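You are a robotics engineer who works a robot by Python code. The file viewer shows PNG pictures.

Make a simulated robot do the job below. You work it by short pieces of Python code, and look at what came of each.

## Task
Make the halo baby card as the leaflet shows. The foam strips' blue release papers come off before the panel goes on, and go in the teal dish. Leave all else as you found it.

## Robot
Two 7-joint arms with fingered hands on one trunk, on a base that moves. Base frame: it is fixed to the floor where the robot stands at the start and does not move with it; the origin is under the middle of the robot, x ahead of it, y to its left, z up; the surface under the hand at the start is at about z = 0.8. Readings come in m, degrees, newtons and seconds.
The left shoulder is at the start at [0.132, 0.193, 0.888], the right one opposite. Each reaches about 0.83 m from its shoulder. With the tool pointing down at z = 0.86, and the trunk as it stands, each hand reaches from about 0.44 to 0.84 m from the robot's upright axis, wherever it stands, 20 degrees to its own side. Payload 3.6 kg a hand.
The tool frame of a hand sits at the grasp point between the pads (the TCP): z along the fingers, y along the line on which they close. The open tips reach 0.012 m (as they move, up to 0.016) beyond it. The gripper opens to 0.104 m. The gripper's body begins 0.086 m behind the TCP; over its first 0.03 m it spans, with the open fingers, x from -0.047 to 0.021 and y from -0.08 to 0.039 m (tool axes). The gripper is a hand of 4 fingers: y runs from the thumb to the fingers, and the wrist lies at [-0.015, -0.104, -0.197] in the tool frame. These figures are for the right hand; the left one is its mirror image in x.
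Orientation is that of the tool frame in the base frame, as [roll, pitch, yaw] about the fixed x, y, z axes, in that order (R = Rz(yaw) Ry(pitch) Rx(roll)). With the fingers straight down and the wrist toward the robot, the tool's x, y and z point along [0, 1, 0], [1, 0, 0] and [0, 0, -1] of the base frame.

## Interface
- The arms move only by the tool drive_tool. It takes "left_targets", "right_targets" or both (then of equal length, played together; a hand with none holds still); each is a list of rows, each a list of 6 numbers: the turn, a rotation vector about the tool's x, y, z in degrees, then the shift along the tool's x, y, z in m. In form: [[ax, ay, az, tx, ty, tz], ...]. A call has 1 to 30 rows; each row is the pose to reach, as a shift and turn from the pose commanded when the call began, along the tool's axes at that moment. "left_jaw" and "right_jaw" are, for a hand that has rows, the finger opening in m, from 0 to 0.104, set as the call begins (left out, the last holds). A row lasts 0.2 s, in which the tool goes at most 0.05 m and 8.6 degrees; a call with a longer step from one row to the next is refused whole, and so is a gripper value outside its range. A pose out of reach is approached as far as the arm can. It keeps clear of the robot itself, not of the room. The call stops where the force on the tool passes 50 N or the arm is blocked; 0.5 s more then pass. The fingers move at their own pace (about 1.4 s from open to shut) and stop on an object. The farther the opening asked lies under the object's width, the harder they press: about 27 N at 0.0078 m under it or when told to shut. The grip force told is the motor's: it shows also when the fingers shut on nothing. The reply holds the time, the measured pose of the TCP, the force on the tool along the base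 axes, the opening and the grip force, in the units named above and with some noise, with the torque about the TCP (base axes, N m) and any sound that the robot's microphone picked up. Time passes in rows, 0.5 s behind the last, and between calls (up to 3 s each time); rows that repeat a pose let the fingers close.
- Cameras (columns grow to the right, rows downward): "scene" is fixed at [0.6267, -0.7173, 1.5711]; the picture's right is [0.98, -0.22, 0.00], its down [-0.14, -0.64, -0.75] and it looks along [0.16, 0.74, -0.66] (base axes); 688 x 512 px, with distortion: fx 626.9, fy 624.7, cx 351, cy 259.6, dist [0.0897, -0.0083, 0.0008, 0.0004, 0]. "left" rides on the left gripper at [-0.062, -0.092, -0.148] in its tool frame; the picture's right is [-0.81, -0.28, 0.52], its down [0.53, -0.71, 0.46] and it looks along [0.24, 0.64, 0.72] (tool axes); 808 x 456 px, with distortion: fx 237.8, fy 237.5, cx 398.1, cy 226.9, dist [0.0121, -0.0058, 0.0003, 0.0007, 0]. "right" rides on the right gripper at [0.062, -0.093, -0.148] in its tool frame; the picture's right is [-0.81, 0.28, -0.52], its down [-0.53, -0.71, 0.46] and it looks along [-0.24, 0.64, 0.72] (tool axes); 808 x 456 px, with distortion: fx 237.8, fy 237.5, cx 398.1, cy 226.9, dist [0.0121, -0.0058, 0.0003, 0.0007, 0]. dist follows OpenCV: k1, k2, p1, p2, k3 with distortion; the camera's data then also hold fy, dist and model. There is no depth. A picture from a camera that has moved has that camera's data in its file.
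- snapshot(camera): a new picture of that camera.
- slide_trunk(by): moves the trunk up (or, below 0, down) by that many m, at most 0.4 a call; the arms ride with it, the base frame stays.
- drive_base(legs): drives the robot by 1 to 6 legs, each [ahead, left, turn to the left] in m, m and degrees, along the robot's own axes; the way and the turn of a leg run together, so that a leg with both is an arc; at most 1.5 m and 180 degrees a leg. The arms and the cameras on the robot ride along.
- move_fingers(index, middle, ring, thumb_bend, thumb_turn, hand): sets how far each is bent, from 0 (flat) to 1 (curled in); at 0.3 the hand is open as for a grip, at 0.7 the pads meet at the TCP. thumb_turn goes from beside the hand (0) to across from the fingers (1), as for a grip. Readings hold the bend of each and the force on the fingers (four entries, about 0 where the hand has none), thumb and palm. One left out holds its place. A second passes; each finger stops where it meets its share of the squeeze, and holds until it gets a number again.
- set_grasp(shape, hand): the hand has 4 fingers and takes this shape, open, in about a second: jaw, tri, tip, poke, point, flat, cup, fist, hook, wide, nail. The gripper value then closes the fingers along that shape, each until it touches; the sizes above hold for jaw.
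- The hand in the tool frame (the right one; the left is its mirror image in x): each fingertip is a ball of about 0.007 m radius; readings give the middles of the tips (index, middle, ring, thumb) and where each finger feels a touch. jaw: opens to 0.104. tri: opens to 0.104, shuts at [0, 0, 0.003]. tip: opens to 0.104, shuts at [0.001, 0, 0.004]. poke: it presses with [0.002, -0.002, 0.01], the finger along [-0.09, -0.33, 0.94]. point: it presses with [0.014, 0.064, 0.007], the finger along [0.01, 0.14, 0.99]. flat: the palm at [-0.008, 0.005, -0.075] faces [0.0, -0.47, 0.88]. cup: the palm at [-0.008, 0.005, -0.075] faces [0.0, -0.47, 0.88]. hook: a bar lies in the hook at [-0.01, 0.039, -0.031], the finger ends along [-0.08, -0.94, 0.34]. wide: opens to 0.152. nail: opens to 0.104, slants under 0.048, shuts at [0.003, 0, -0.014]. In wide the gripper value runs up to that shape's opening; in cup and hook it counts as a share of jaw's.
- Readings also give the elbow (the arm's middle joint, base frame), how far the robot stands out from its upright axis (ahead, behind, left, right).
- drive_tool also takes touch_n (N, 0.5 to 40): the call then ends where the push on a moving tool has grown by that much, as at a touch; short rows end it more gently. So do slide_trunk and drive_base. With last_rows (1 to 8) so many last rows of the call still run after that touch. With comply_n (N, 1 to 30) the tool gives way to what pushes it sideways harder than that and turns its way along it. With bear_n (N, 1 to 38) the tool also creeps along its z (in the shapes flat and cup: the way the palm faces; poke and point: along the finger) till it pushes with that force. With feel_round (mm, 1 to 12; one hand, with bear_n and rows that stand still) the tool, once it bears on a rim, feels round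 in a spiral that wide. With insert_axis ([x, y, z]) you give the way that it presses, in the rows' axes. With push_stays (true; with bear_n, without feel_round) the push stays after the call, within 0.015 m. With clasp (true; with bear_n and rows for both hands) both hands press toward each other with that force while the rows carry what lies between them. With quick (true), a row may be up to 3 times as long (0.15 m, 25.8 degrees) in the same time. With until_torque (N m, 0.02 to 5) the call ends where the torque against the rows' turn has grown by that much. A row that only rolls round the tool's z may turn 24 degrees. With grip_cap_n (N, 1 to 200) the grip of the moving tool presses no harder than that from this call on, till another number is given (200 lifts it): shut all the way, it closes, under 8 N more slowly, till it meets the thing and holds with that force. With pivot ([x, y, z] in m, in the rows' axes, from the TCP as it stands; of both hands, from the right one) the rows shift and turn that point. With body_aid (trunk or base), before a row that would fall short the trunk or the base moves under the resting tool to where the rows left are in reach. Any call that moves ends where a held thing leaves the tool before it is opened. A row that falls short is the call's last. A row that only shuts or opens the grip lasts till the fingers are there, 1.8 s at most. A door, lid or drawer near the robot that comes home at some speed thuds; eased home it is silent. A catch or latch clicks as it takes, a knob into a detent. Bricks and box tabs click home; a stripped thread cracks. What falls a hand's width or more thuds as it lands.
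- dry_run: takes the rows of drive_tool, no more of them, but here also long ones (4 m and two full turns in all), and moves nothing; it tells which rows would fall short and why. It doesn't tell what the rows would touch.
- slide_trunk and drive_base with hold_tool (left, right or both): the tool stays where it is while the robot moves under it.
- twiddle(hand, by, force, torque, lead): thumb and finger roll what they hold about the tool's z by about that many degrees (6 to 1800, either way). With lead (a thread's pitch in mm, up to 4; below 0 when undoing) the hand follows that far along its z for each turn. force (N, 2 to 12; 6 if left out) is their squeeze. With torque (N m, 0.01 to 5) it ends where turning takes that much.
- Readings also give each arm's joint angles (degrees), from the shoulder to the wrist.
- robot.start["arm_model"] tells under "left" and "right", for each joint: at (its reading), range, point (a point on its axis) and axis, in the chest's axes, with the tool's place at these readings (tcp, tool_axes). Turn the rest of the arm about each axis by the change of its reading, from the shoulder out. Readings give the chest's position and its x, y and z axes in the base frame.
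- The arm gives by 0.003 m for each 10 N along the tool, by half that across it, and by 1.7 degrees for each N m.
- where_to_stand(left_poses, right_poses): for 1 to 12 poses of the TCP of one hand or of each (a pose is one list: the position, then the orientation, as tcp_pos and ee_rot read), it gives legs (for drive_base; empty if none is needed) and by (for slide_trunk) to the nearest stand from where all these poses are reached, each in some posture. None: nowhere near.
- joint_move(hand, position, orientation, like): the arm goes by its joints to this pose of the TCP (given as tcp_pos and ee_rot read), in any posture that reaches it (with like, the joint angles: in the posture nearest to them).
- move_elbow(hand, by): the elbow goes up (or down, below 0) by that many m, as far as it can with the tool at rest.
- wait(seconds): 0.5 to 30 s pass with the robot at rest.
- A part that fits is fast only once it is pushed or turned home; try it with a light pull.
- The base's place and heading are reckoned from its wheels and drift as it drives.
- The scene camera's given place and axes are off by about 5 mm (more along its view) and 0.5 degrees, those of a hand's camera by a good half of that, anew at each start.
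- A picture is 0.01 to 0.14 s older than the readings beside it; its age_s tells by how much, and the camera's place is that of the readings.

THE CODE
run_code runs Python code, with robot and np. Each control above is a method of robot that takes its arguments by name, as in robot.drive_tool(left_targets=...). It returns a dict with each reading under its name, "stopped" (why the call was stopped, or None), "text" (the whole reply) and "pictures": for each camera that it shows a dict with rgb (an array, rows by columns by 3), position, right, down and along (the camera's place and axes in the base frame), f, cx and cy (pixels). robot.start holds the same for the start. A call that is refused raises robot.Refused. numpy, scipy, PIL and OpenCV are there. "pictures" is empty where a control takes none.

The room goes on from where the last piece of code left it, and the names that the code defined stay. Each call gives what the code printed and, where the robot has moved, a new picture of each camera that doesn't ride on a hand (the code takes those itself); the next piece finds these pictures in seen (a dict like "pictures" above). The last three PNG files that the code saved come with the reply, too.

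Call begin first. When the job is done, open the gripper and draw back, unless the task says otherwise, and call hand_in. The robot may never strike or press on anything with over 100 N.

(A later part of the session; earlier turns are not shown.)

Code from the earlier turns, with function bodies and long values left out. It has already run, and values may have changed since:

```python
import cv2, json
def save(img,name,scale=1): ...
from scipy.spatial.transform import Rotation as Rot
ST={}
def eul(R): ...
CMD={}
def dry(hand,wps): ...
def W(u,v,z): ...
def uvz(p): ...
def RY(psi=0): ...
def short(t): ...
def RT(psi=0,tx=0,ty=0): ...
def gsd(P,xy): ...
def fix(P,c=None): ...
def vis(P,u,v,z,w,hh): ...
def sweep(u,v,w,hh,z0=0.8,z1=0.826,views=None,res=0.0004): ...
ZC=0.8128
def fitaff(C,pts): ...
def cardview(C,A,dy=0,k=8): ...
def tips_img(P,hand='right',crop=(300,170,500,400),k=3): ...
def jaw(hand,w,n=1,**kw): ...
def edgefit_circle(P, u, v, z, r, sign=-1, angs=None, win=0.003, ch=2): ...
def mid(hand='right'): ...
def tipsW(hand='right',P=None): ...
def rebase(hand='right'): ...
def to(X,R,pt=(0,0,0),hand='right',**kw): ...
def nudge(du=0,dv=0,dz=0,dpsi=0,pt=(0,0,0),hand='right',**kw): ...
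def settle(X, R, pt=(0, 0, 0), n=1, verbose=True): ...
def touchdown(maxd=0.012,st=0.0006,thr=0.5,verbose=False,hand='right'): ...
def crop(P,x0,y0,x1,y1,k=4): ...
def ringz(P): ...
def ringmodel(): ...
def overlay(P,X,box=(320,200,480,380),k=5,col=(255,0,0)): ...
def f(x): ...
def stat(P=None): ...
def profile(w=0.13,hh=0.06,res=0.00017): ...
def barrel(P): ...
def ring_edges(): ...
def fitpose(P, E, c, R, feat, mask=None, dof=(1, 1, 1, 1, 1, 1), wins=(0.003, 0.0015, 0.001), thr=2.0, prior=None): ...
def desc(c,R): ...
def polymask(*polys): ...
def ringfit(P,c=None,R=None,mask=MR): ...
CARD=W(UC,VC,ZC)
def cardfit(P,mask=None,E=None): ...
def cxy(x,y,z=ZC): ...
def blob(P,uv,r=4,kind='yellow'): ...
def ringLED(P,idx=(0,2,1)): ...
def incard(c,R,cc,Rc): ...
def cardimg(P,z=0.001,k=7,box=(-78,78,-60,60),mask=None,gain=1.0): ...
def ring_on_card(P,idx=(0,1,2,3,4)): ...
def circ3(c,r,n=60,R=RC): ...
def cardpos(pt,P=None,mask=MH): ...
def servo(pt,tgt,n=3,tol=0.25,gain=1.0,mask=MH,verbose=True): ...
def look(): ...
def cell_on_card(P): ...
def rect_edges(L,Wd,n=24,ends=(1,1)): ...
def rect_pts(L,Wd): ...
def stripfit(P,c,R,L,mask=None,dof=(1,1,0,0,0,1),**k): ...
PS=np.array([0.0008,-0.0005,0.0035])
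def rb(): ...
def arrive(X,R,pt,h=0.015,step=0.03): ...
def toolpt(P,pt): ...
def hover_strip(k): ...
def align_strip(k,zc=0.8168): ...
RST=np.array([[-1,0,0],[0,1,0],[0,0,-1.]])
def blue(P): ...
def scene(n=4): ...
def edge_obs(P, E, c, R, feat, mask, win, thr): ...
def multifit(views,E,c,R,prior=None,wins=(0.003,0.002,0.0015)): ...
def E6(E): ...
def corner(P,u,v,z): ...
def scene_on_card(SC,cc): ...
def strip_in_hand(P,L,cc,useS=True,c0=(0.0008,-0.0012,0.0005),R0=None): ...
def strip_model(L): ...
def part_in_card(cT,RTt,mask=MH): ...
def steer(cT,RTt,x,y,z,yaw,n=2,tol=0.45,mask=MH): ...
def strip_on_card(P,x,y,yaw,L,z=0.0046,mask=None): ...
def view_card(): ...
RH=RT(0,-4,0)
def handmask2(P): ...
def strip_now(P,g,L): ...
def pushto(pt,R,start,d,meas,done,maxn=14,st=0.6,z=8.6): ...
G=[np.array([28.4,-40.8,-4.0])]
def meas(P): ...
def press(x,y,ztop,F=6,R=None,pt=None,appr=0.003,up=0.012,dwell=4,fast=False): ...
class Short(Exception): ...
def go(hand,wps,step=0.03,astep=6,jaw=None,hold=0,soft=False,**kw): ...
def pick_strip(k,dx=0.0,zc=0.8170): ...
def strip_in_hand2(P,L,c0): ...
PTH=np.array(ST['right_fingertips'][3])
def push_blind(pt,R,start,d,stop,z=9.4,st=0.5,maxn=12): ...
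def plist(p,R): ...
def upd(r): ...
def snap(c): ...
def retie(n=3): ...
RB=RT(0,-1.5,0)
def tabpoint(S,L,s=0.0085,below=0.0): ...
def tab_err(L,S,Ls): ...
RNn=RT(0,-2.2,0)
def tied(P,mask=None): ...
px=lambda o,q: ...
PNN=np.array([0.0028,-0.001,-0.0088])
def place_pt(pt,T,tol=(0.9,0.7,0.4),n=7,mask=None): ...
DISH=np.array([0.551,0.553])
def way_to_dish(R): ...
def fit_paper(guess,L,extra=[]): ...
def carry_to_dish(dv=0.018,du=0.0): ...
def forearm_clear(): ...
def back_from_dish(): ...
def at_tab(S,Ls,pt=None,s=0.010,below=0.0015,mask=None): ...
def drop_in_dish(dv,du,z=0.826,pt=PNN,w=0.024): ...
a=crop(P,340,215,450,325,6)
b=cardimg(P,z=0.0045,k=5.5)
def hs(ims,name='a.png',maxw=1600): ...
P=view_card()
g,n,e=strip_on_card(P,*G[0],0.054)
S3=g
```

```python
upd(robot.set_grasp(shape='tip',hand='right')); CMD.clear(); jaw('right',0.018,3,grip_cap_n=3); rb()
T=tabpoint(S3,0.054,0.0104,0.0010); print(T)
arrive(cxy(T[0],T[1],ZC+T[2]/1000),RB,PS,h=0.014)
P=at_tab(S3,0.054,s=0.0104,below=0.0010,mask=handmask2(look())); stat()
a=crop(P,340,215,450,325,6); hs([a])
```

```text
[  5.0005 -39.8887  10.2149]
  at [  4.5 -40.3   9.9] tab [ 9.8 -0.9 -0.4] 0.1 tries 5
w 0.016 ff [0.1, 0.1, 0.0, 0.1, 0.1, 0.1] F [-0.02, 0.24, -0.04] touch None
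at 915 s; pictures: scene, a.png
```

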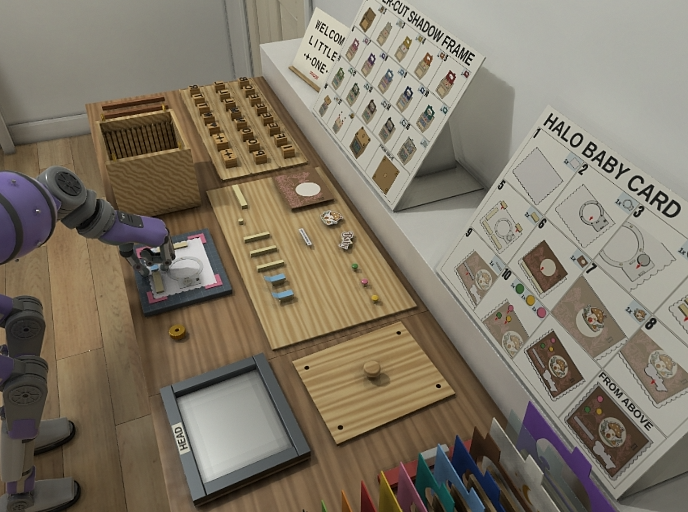

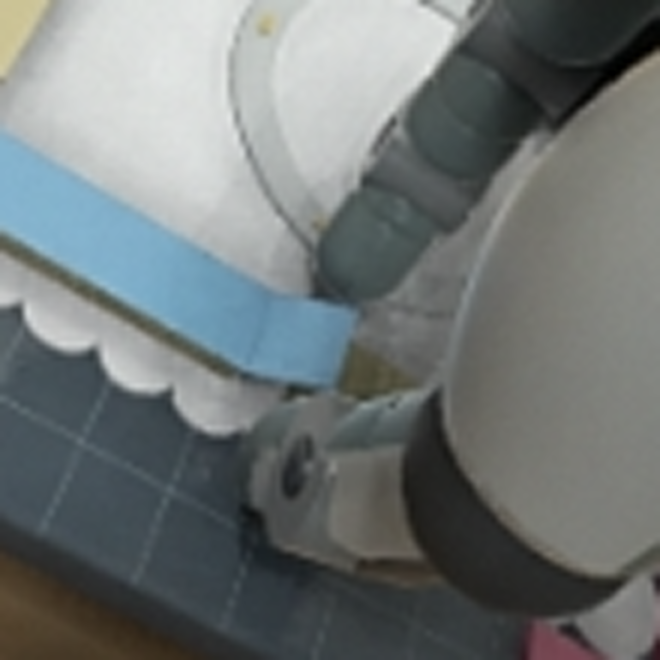

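```python
r=jaw('right',0.004,7,grip_cap_n=2.5); stat(); P=look(); a=crop(P,310,190,450,330,5); hs([a]); print(ST['right_fingertips'])
```

```text
!! stopped: stopped in row 2 (right hand): the held thing left the tool; the commanded pose is now the measured one err 0.0027 0.2
w 0.0065 ff [0.0, 0.0, 0.1, 0.0, 0.0, 0.0] F [0.13, 0.12, -0.13] touch None 
[[0.0019, 0.0056, 0.0028], [-0.0089, -0.0048, -0.0505], [-0.0247, -0.0071, -0.0565], [0.0002, -0.0081, 0.0022]]
at 916 s; pictures: scene, a.png
```

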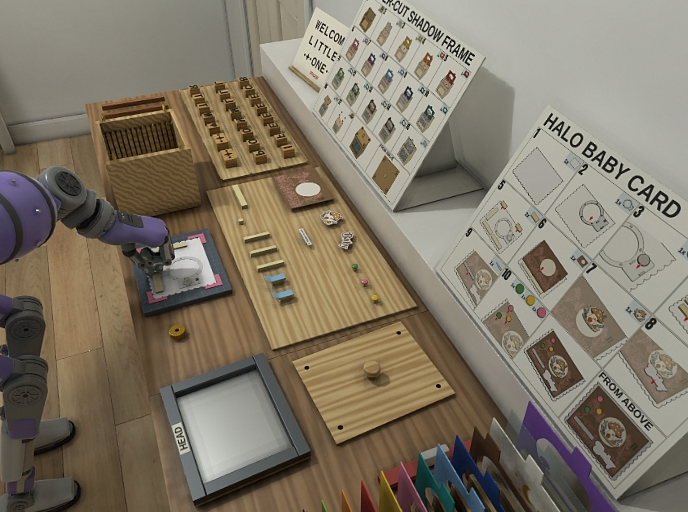

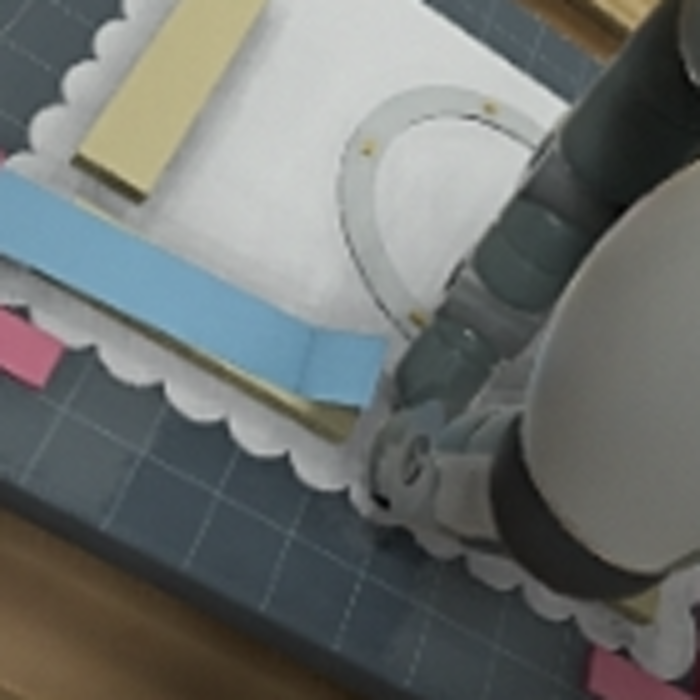

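```python
jaw('right',0.016,3); nudge(dz=0.03,step=0.008)
P=view_card(); g,n,e=strip_on_card(P,-43,-40.3,3,0.054); print(g,n,e); hs([cardimg(P,z=0.0046,k=8,box=(-85,75,-62,10))])
upd(robot.set_grasp(shape='nail',hand='right')); CMD.clear(); jaw('right',0.020,4); rb()
```

```text
[-41.64 -40.55   4.6 ] 56 0.09
at 924 s; pictures: scene, a.png
```

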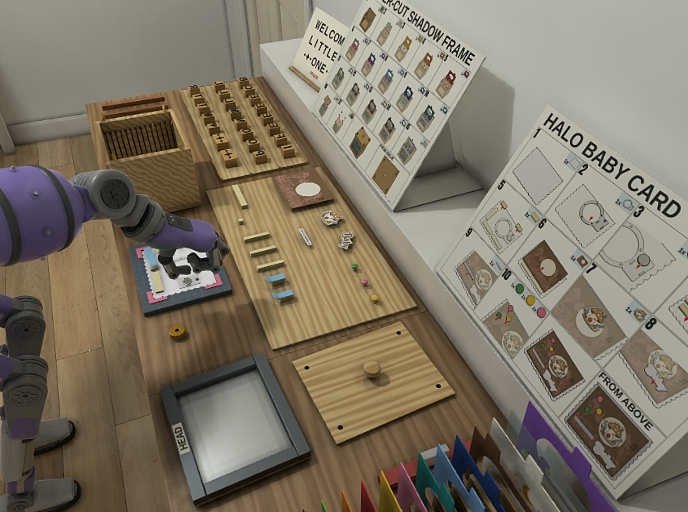

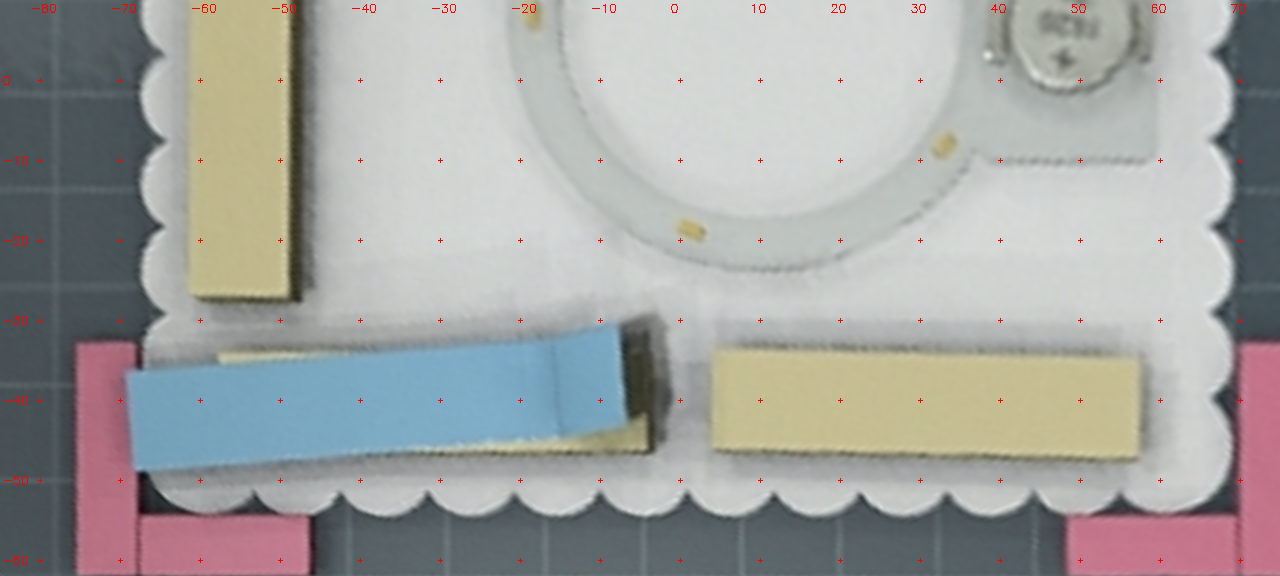

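```python
jaw('right',0.001,6,grip_cap_n=1.5); print(ST['right_fingertips'])
Rp=RT(4.6,-2.2,0); d=np.array([np.cos(np.radians(4.6)),np.sin(np.radians(4.6))])
s0=np.array([-41.64,-40.55])+d*(36.7+10.5)
arrive(cxy(*s0,ZC+0.0078),Rp,PNN,h=0.014); mk=handmask2(look())
P=place_pt(PNN,(*s0,7.8),n=4,mask=mk); ims=[crop(P,320,200,450,330,4)]
for i in range(2):
    nudge(du=-d[1]*0.005,dv=d[0]*0.005,step=0.001,hold=2); L,P=cardpos(PNN,mask=mk); print(L.round(1),ST['right_finger forces']); ims.append(crop(P,320,200,450,330,4))
hs(ims)
```

```text
[[0.0036, 0.0041, -0.0133], [-0.0072, -0.0042, -0.0502], [-0.0247, -0.0065, -0.0588], [0.0036, -0.0083, -0.0156]]
  at [  5.5 -36.7   7.7] ff 0.1 tries 1
[  0.7 -37.9   7.8] [0.1, 0.0, 0.0, 0.1, 0.0, 0.0]
[ -5.2 -38.2   7.6] [0.0, 0.0, 0.1, 0.0, 0.1, 0.1]
at 932 s; pictures: scene, a.png
```

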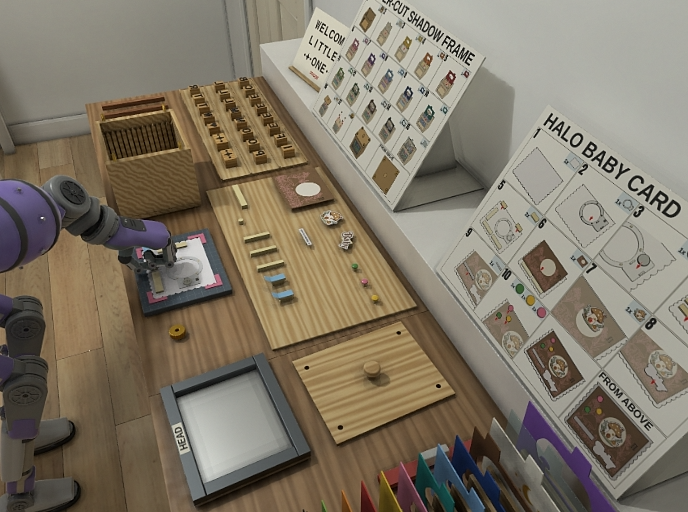

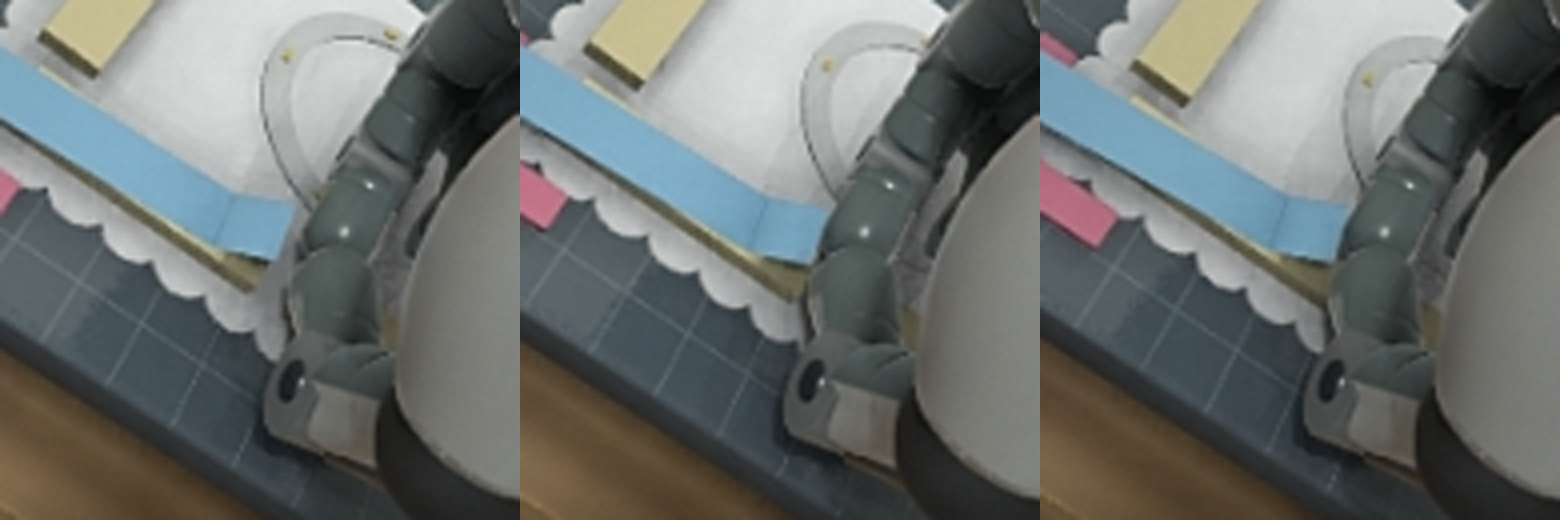

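```python
nudge(dv=-0.003); nudge(dz=0.022,step=0.008); jaw('right',0.018,4)
to(cxy(-30,-25,0.85),RNn,PNN,hold=2); P=rb(); mk=handmask2(P)
g,n,e=strip_on_card(P,-49,-41.2,4.6,0.054,mask=mk); print(g,n,e); hs([cardimg(P,z=0.0046,k=8,box=(-90,10,-62,10),mask=mk)])
def paper_point(g,L,back):
    y=np.radians(g[2]); return np.array(g[:2])-np.array([np.cos(y),np.sin(y)])*(L*500-back)
q=paper_point(g,0.054,7); print(q)
Rq=RT(g[2],-2.2,0); print(short(dry('right',[(cxy(*q,ZC+0.02)-Rq@PNN,Rq),(cxy(*q,ZC+0.003)-Rq@PNN,Rq)])))
```

```text
[-49.52 -42.15   6.8 ] 51 0.1
[-69.3793 -44.5181]
every row is in reach
at 936 s; pictures: scene, a.png
```

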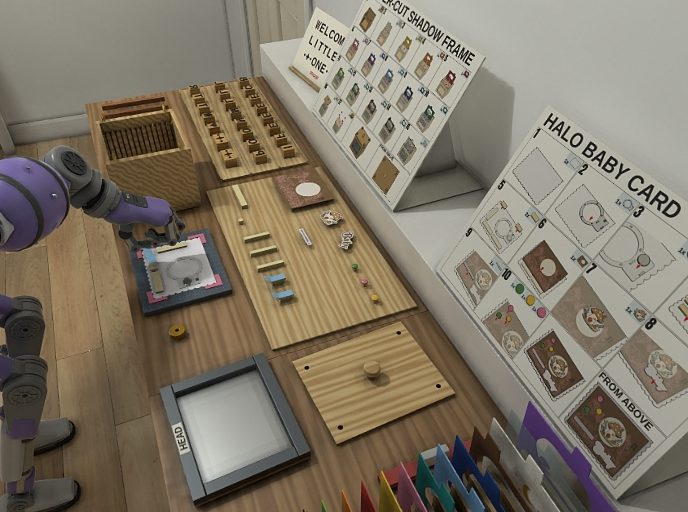

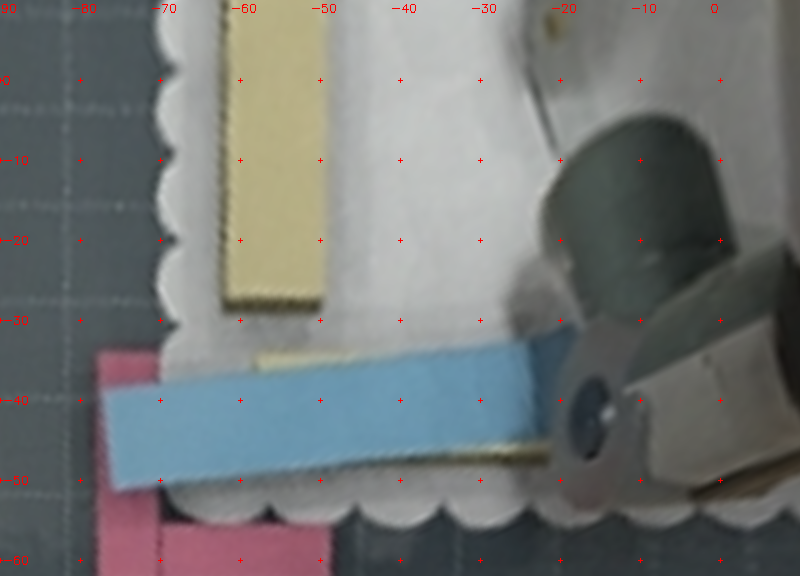

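```python
cc0,Rc0,n,e=cardfit(P,mk); print(uvz(cc0-CARD)*1000,n)
def place_fixed(pt,T,cc,Rc,tol=(0.9,0.7,0.4),n=7):
    for i in range(n):
        P=look(); L=Rc.T@(toolpt(P,pt)-cc)*1000; d=np.array(T)-L; f=max(ST['right_finger forces'])
        if (np.abs(d)<tol).all() or f>1.0: break
        d=d*(1.0 if np.linalg.norm(d)>3 else 0.5)/1000; nudge(du=d[1],dv=-d[0],dz=d[2],step=0.004,hold=2)
    print('  at',L.round(1),'ff',f,'tries',i); return P
q=paper_point(g,0.054,7.8)
arrive(cxy(*q,ZC+0.004),Rq,PNN,h=0.012); print(forearm_clear())
P=place_fixed(PNN,(*q,9),cc0,Rc0,n=3)
try:
    c1,R1,n,e=cardfit(P,handmask2(P)); print(uvz(c1-CARD)*1000,n,e)
except Exception as ex: print(ex)
ims=[crop(P,350,225,440,315,5)]
P=place_fixed(PNN,(*q,3.5),cc0,Rc0,n=5); stat(); ims.append(crop(P,350,225,440,315,5)); hs(ims)
```

```text
[-0.7331  1.3515  1.0609] 198
0.177
  at [-68.9 -44.1   9.8] ff 0.1 tries 2
[-2.7815  4.7545  3.0484] 67 0.1277445866649467
  at [-69.2 -44.5   2.9] ff 0.1 tries 4
w 0.018 ff [0.1, 0.1, 0.0, 0.0, 0.1, 0.0] F [-0.31, -0.35, 0.1] touch None
at 944 s; pictures: scene, a.png
```

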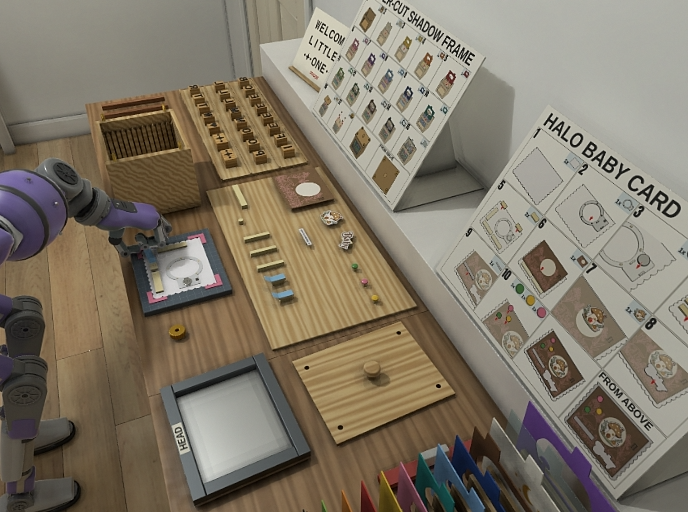

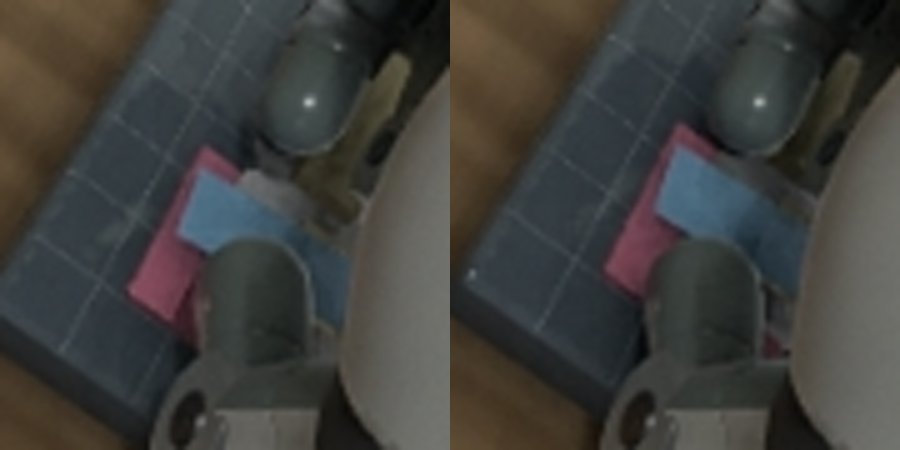

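```python
r=jaw('right',0.002,9,grip_cap_n=1.5); stat(); P=look(); ims=[crop(P,350,225,440,315,5)]
if not r['stopped']:
    r=nudge(dz=0.008,step=0.002); stat(); P=look(); ims.append(crop(P,350,225,440,315,5))
    r=nudge(dz=0.03,step=0.008); stat(); P=look(); ims.append(crop(P,350,225,440,315,5))
hs(ims)
```

```text
w 0.0041 ff [2.5, 0.0, 0.1, 0.1, 3.3, 0.0] F [0.16, 0.04, 0.02] touch [[0.0023, 0.0032, -0.0086], [0.0057, -0.0089, -0.0082]] 
w 0.0041 ff [3.3, 0.1, 0.0, 0.0, 2.9, 0.0] F [0.16, 0.04, 0.02] touch [[0.0017, 0.0024, -0.0081], [0.0049, -0.0092, -0.0076]] 
w 0.0041 ff [3.3, 0.0, 0.1, 0.0, 2.9, 0.1] F [0.16, 0.04, 0.02] touch [[0.0015, 0.0024, -0.0081], [0.0041, -0.009, -0.008]]
at 948 s; pictures: scene, a.png
```

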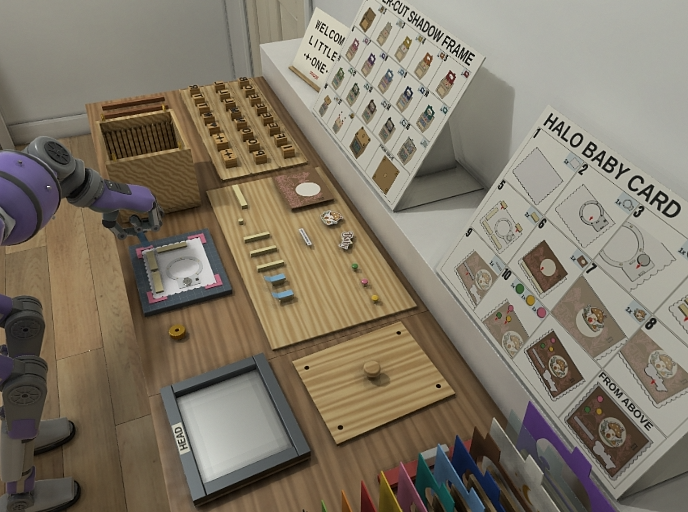

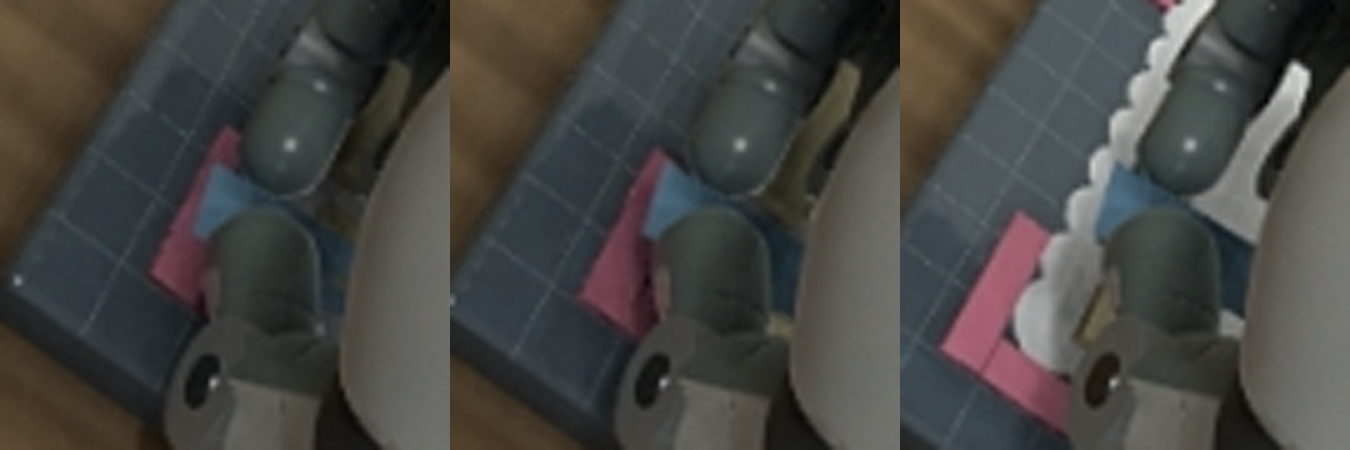

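```python
r=to(W(0.55,0.11,0.87),RY(0),step=0.015,astep=4); stat()
carry_to_dish(dv=0.02,du=-0.012)
upd(robot.move_elbow(hand='right',by=0.1)); CMD.clear(); P=rb(); print(forearm_clear()); stat()
print(short(dry('right',[(W(DISH[0]-0.016,DISH[1]+0.024,0.82),RY(0))])))
```

```text
w 0.004 ff [2.7, 0.1, 0.0, 0.0, 3.0, 0.1] F [0.16, 0.04, 0.02] touch [[0.0017, 0.0024, -0.0081], [0.0046, -0.0087, -0.0081]] 
w 0.004 ff [2.6, 0.0, 0.0, 0.0, 3.2, 0.1] F [0.16, 0.04, 0.02] touch [[0.0015, 0.003, -0.0079], [0.0047, -0.0093, -0.0082]] 
0.23
w 0.0041 ff [1.6, 0.1, 0.0, 0.0, 2.2, 0.1] F [0.16, 0.04, 0.02] touch [[0.0023, 0.0028, -0.0081], [0.0038, -0.009, -0.0094]] 
every row is in reach
at 960 s; pictures: scene
```

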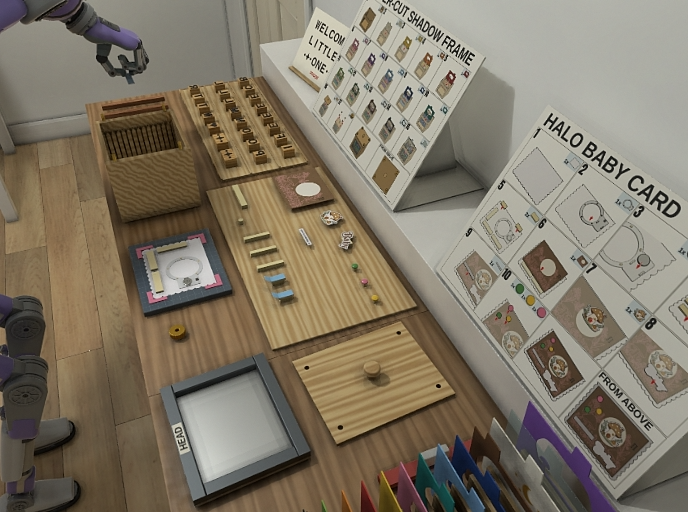

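```python
P=drop_in_dish(0.024,-0.014,z=0.824)
```

```text
0.161
None 0.123
w 0.0041 ff [1.6, 0.1, 0.0, 0.0, 2.0, 0.0] F [0.16, 0.04, 0.02] touch [[0.0021, 0.0028, -0.0082], [0.0047, -0.0099, -0.0088]] 
None 0.083
w 0.0041 ff [1.7, 0.1, 0.0, 0.0, 2.0, 0.1] F [0.16, 0.04, 0.02] touch [[0.0023, 0.0031, -0.0076], [0.0047, -0.0092, -0.0086]] 
w 0.0242 ff [0.1, 0.0, 0.0, 0.0, 0.1, 0.1] F [-0.16, 0.04, -0.11] touch None
at 970 s; pictures: scene, a.png
```

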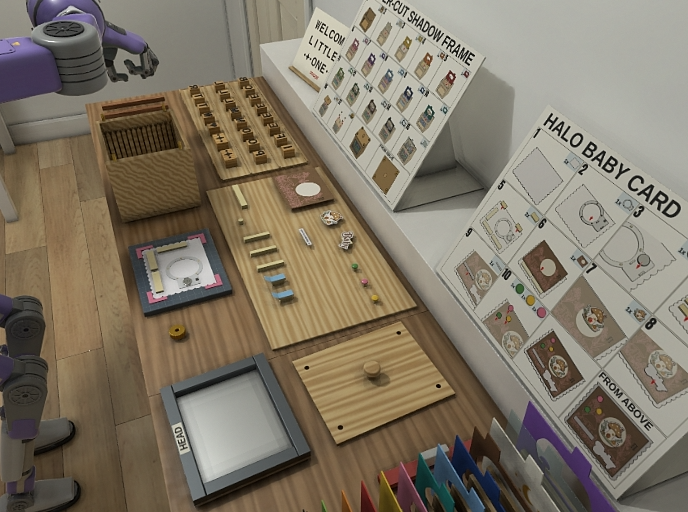

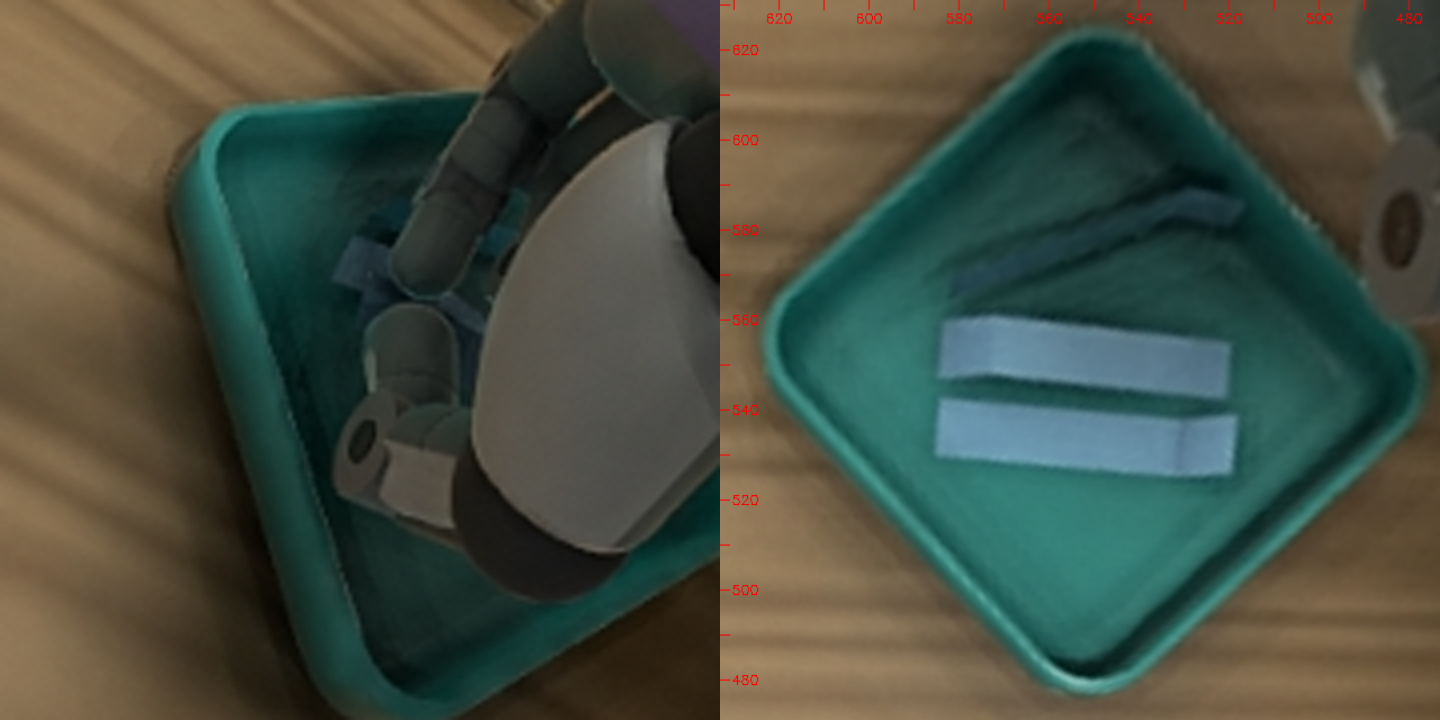

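```python
back_from_dish()
upd(robot.set_grasp(shape='tip',hand='right')); CMD.clear(); jaw('right',0.026,3,grip_cap_n=12); rb()
c0,R0=pick_strip(3)
r=nudge(dz=0.02,step=0.006); stat()
```

```text
before grip [ 1.0527 -0.3487  1.1409] [-1.4993  0.1327 -2.1024] 22
w 0.0107 ff [9.5, 0.0, 0.0, 0.0, 10.5, 0.0] F [-0.52, 0.54, 0.1] touch [[0.0019, 0.006, 0.0032], [-0.0001, -0.0071, 0.0035]] 
  lift [8.8, 0.0, 0.0, 0.0, 10.2, 0.0] [-2.48, 1.12, -2.17] 0.0106
  lift [11.1, 0.0, 0.0, 0.0, 11.1, 0.0] [-0.09, 0.1, 0.17] 0.0108
  lift [11.1, 0.0, 0.1, 0.0, 11.1, 0.0] [-0.06, -0.25, 0.0] 0.0109
  lift [11.0, 0.1, 0.1, 0.1, 10.9, 0.0] [-0.52, -0.01, 0.46] 0.0108
w 0.01 ff [2.3, 0.0, 0.1, 0.0, 2.2, 0.0] F [-0.08, -0.14, -0.06] touch [[0.0011, 0.0071, 0.0037], [0.0008, -0.0064, 0.003]] 
w 0.01 ff [2.4, 0.0, 0.0, 0.1, 2.4, 0.1] F [-0.08, -0.14, -0.06] touch [[0.0005, 0.0072, 0.0043], [0.0002, -0.0067, 0.0023]]
at 992 s; pictures: scene, t1.png
```

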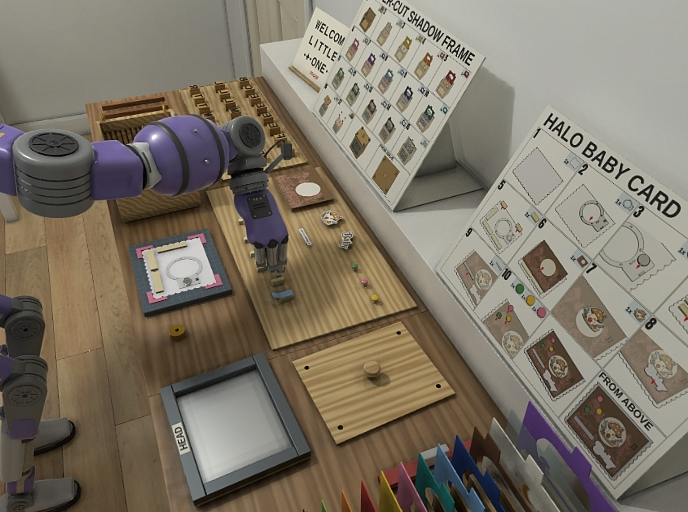

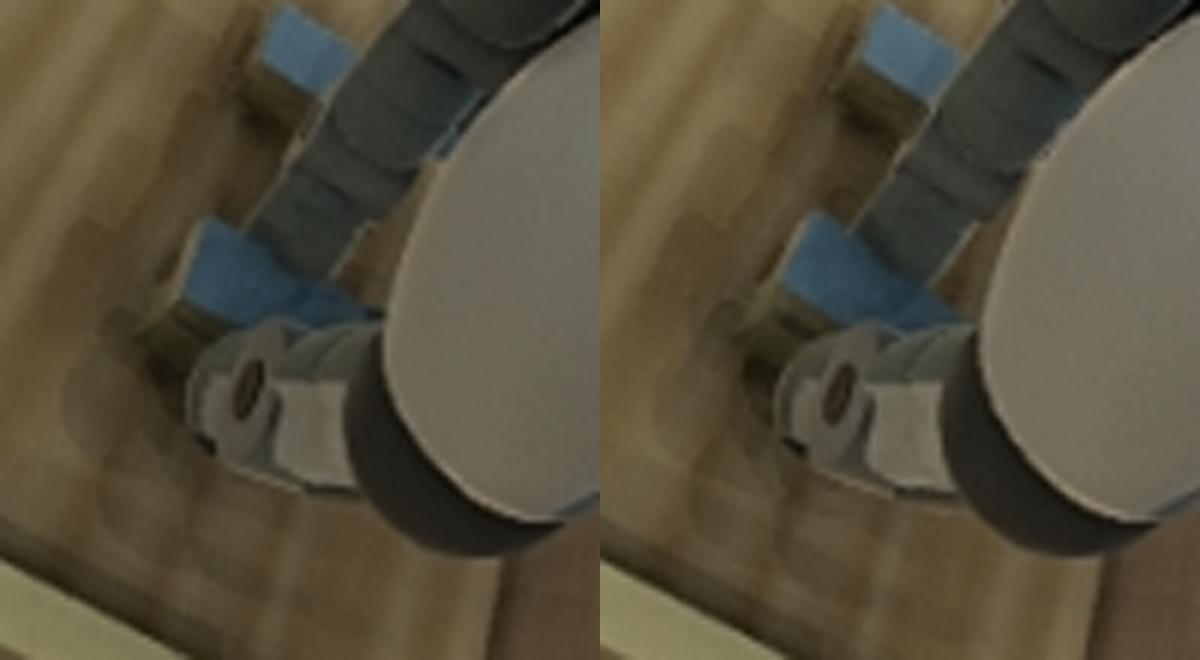

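```python
R0n=RST@Rot.from_rotvec(np.radians([-1.5,0,-0.3])).as_matrix()
to(W(0.62,0.02,0.86),RT(-45,-1.5,0),PS,step=0.02,astep=5); to(cxy(49,40.2,0.845),RB,PS,step=0.02,astep=5); stat()
arrive(cxy(49,40.2,ZC+0.011),RB,PS,h=0.012); P=look(); stat()
cT,RTt=strip_in_hand2(P,0.026,c0)
zt=8+(0.0035-cT[2])*1000
L,P,cc,Rc=steer(cT,R0n,49,40.6,zt+2.0,0,n=4,tol=0.6); stat(); hs([crop(P,340,215,450,325,6)])
```

```text
w 0.0111 ff [2.6, 0.0, 0.0, 0.0, 2.7, 0.0] F [-0.08, -0.14, -0.06] touch [[0.0005, 0.0067, 0.0024], [0.0002, -0.0073, 0.0032]] 
w 0.0111 ff [2.6, 0.0, 0.1, 0.0, 2.6, 0.0] F [-0.08, -0.14, -0.06] touch [[0.0017, 0.007, 0.0022], [-0.0002, -0.0069, 0.0034]] 
in hand [0.5095 0.4107 1.3368] [-1.422  -0.0003  3.2822] [17] 0.12 touch y 0.05000000000000013
  at [50.26 41.24 20.25  0.05 -0.   -0.52] [2.6, 0.0, 0.1, 0.0, 2.6, 0.0]
  at [49.25 40.26 13.3   0.    0.02  0.  ] [3.0, 0.0, 0.0, 0.0, 4.9, 0.1]
  at [48.97 40.55 13.33  0.06 -0.01 -0.04] [2.5, 0.0, 0.0, 0.0, 7.4, 0.0]
  at [48.22 40.47 13.26  0.06  0.02 -0.01] [2.6, 0.0, 0.0, 0.1, 9.9, 0.1]
  at [48.95 40.6  13.32  0.08  0.05 -0.01] [2.5, 0.1, 0.1, 0.0, 11.3, 0.0]
w 0.0116 ff [2.5, 0.1, 0.1, 0.0, 11.3, 0.0] F [-1.62, 1.37, 8.57] touch [[0.0007, 0.006, 0.0028], [0.0019, -0.0142, 0.0101]]
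at 1001 s; pictures: scene, t0.png, a.png
```

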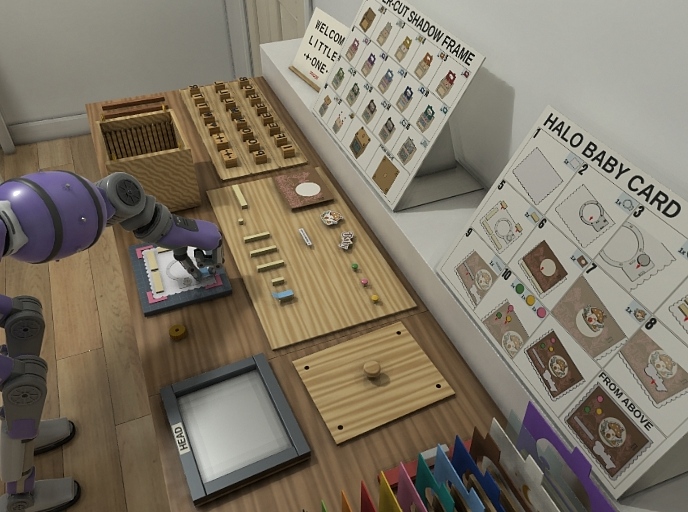

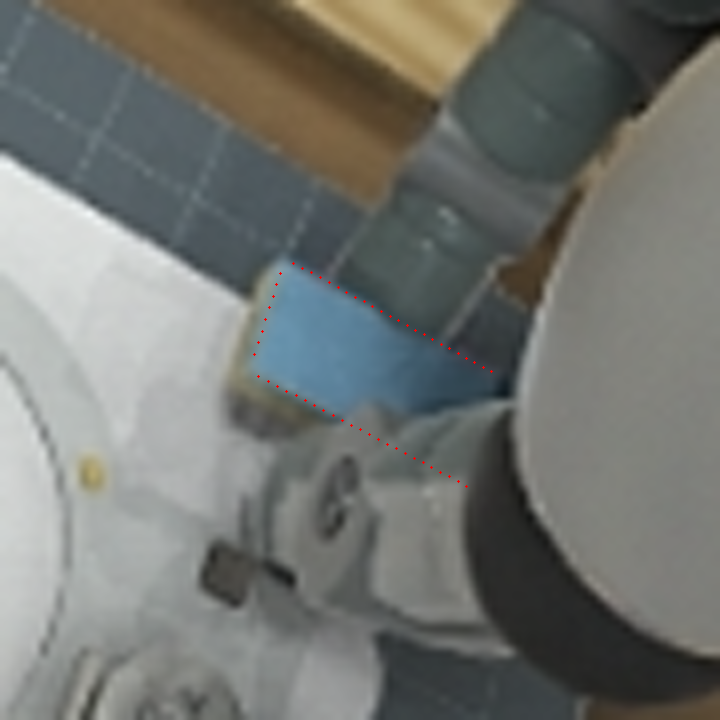

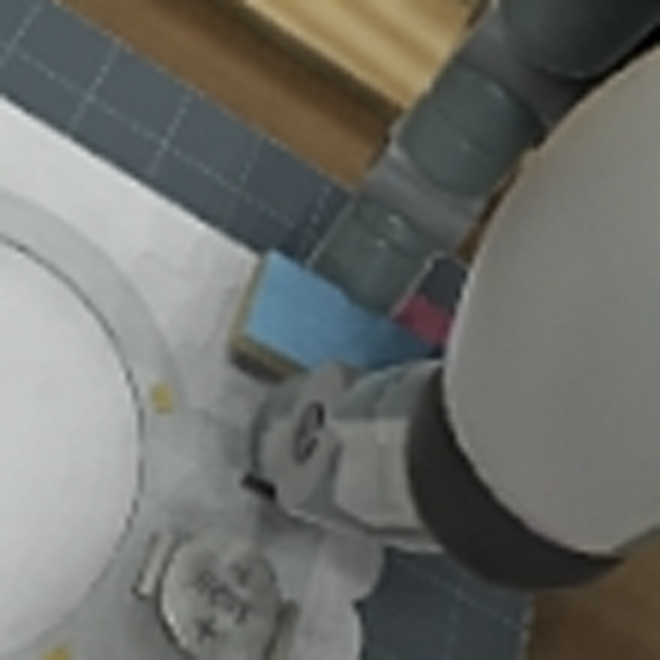

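```python
for i in range(8):
    nudge(dz=0.0008,hold=2); ff=ST['right_finger forces']; print(ff,ST['right_mean force'])
    if ff[4]<ff[0]+0.4: break
L,P,cc,Rc=part_in_card(cT,R0n); print(L.round(2))
jaw('right',0.020,5); stat(); P=look(); a=crop(P,340,215,450,325,6)
nudge(dz=0.025,step=0.007)
P=view_card(); 
try: print(strip_on_card(P,49,40.2,0,0.026))
except Exception as ex: print(ex)
hs([a,cardimg(P,z=0.0045,k=5.5)])
```

```text
[2.4, 0.0, 0.1, 0.0, 11.1, 0.1] [-1.58, 0.7, 8.45]
[2.4, 0.0, 0.1, 0.0, 8.9, 0.0] [-2.16, 1.04, 6.79]
[2.3, 0.0, 0.1, 0.0, 9.1, 0.1] [-1.98, 0.97, 6.95]
[2.7, 0.0, 0.0, 0.0, 7.1, 0.0] [-1.65, 0.35, 4.16]
[2.9, 0.0, 0.0, 0.1, 5.6, 0.0] [0.26, 1.43, 2.37]
[2.9, 0.0, 0.0, 0.1, 5.7, 0.0] [0.22, 1.1, 2.76]
[2.7, 0.0, 0.0, 0.1, 3.5, 0.0] [-0.26, 0.38, 0.37]
[2.5, 0.0, 0.0, 0.0, 2.5, 0.1] [0.11, 0.37, 0.09]
[49.55 41.16 14.85  0.07  0.08 -0.  ]
w 0.0178 ff [0.0, 0.0, 0.1, 0.0, 0.0, 0.0] F [-0.12, -0.02, 0.05] touch None 
(array([48.72, 40.08,  1.88]), 56, 0.09)
at 1011 s; pictures: scene, a.png
```

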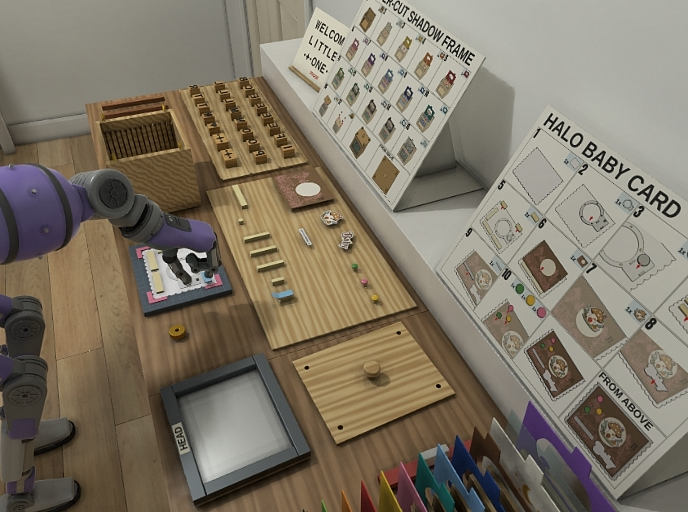

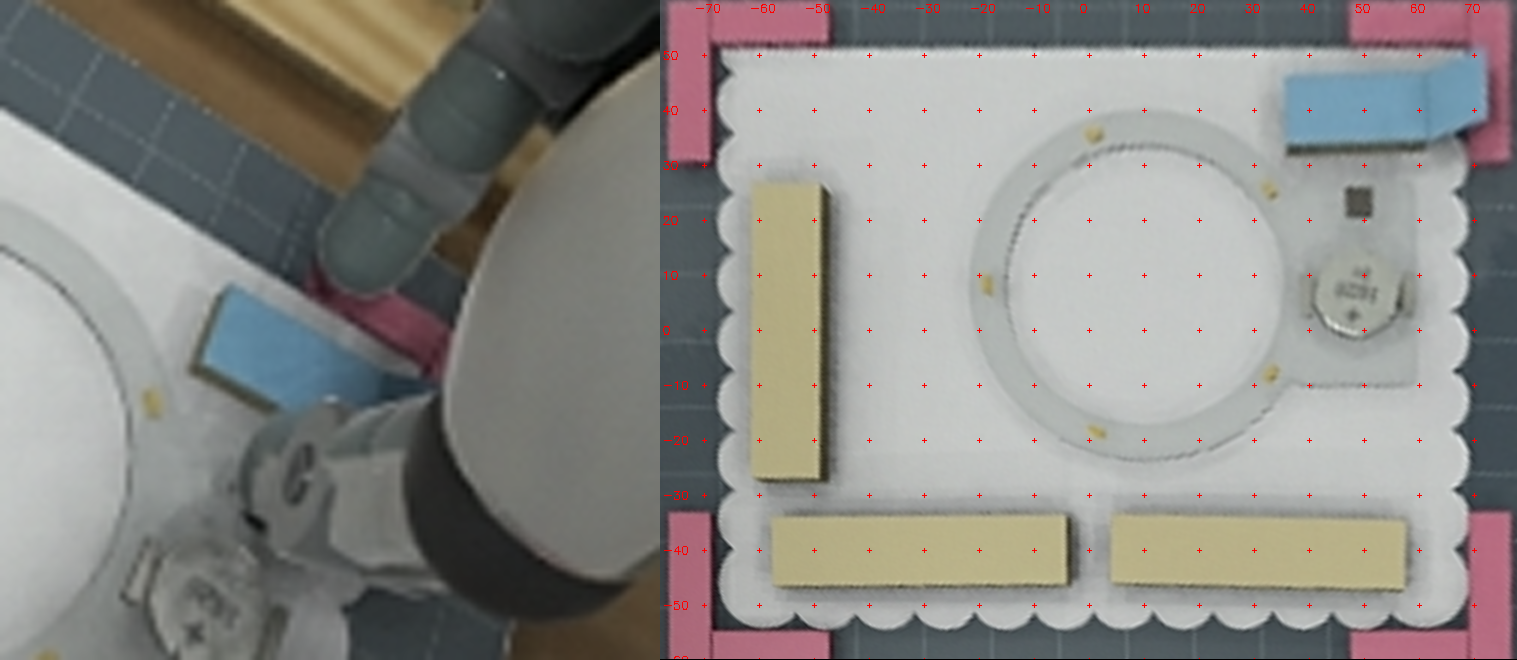

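```python
S4=np.array([48.72,40.08,1.88])
jaw('right',0.026,3,grip_cap_n=12)
c0,R0=pick_strip(4,dx=-0.0075)
r=nudge(dz=0.02,step=0.006); stat()
```

```text
before grip [ 8.3244 -1.2816 -0.0167] [-1.183  -0.3275 -3.0156] 34
w 0.0101 ff [9.5, 0.0, 0.1, 0.1, 11.1, 0.0] F [-0.47, 0.74, 0.07] touch [[0.0008, 0.0055, 0.003], [-0.0005, -0.0071, 0.003]] 
  lift [10.8, 0.0, 0.1, 0.1, 10.9, 0.1] [0.25, 0.15, 0.07] 0.0101
  lift [10.8, 0.0, 0.1, 0.1, 10.8, 0.1] [0.29, -0.41, -0.15] 0.0101
  lift [10.8, 0.0, 0.1, 0.0, 10.8, 0.0] [-0.36, -0.21, 0.12] 0.0101
  lift [11.1, 0.0, 0.1, 0.1, 11.1, 0.1] [0.02, 0.22, 0.61] 0.0101
w 0.0101 ff [2.3, 0.1, 0.1, 0.1, 2.3, 0.0] F [-0.11, -0.11, 0.01] touch [[0.0015, 0.0071, 0.0033], [0.0015, -0.0061, 0.0028]] 
w 0.0101 ff [2.4, 0.1, 0.0, 0.0, 2.5, 0.1] F [-0.11, -0.11, 0.01] touch [[0.0011, 0.0078, 0.0042], [0.0002, -0.0062, 0.0031]]
at 1027 s; pictures: scene, t1.png
```

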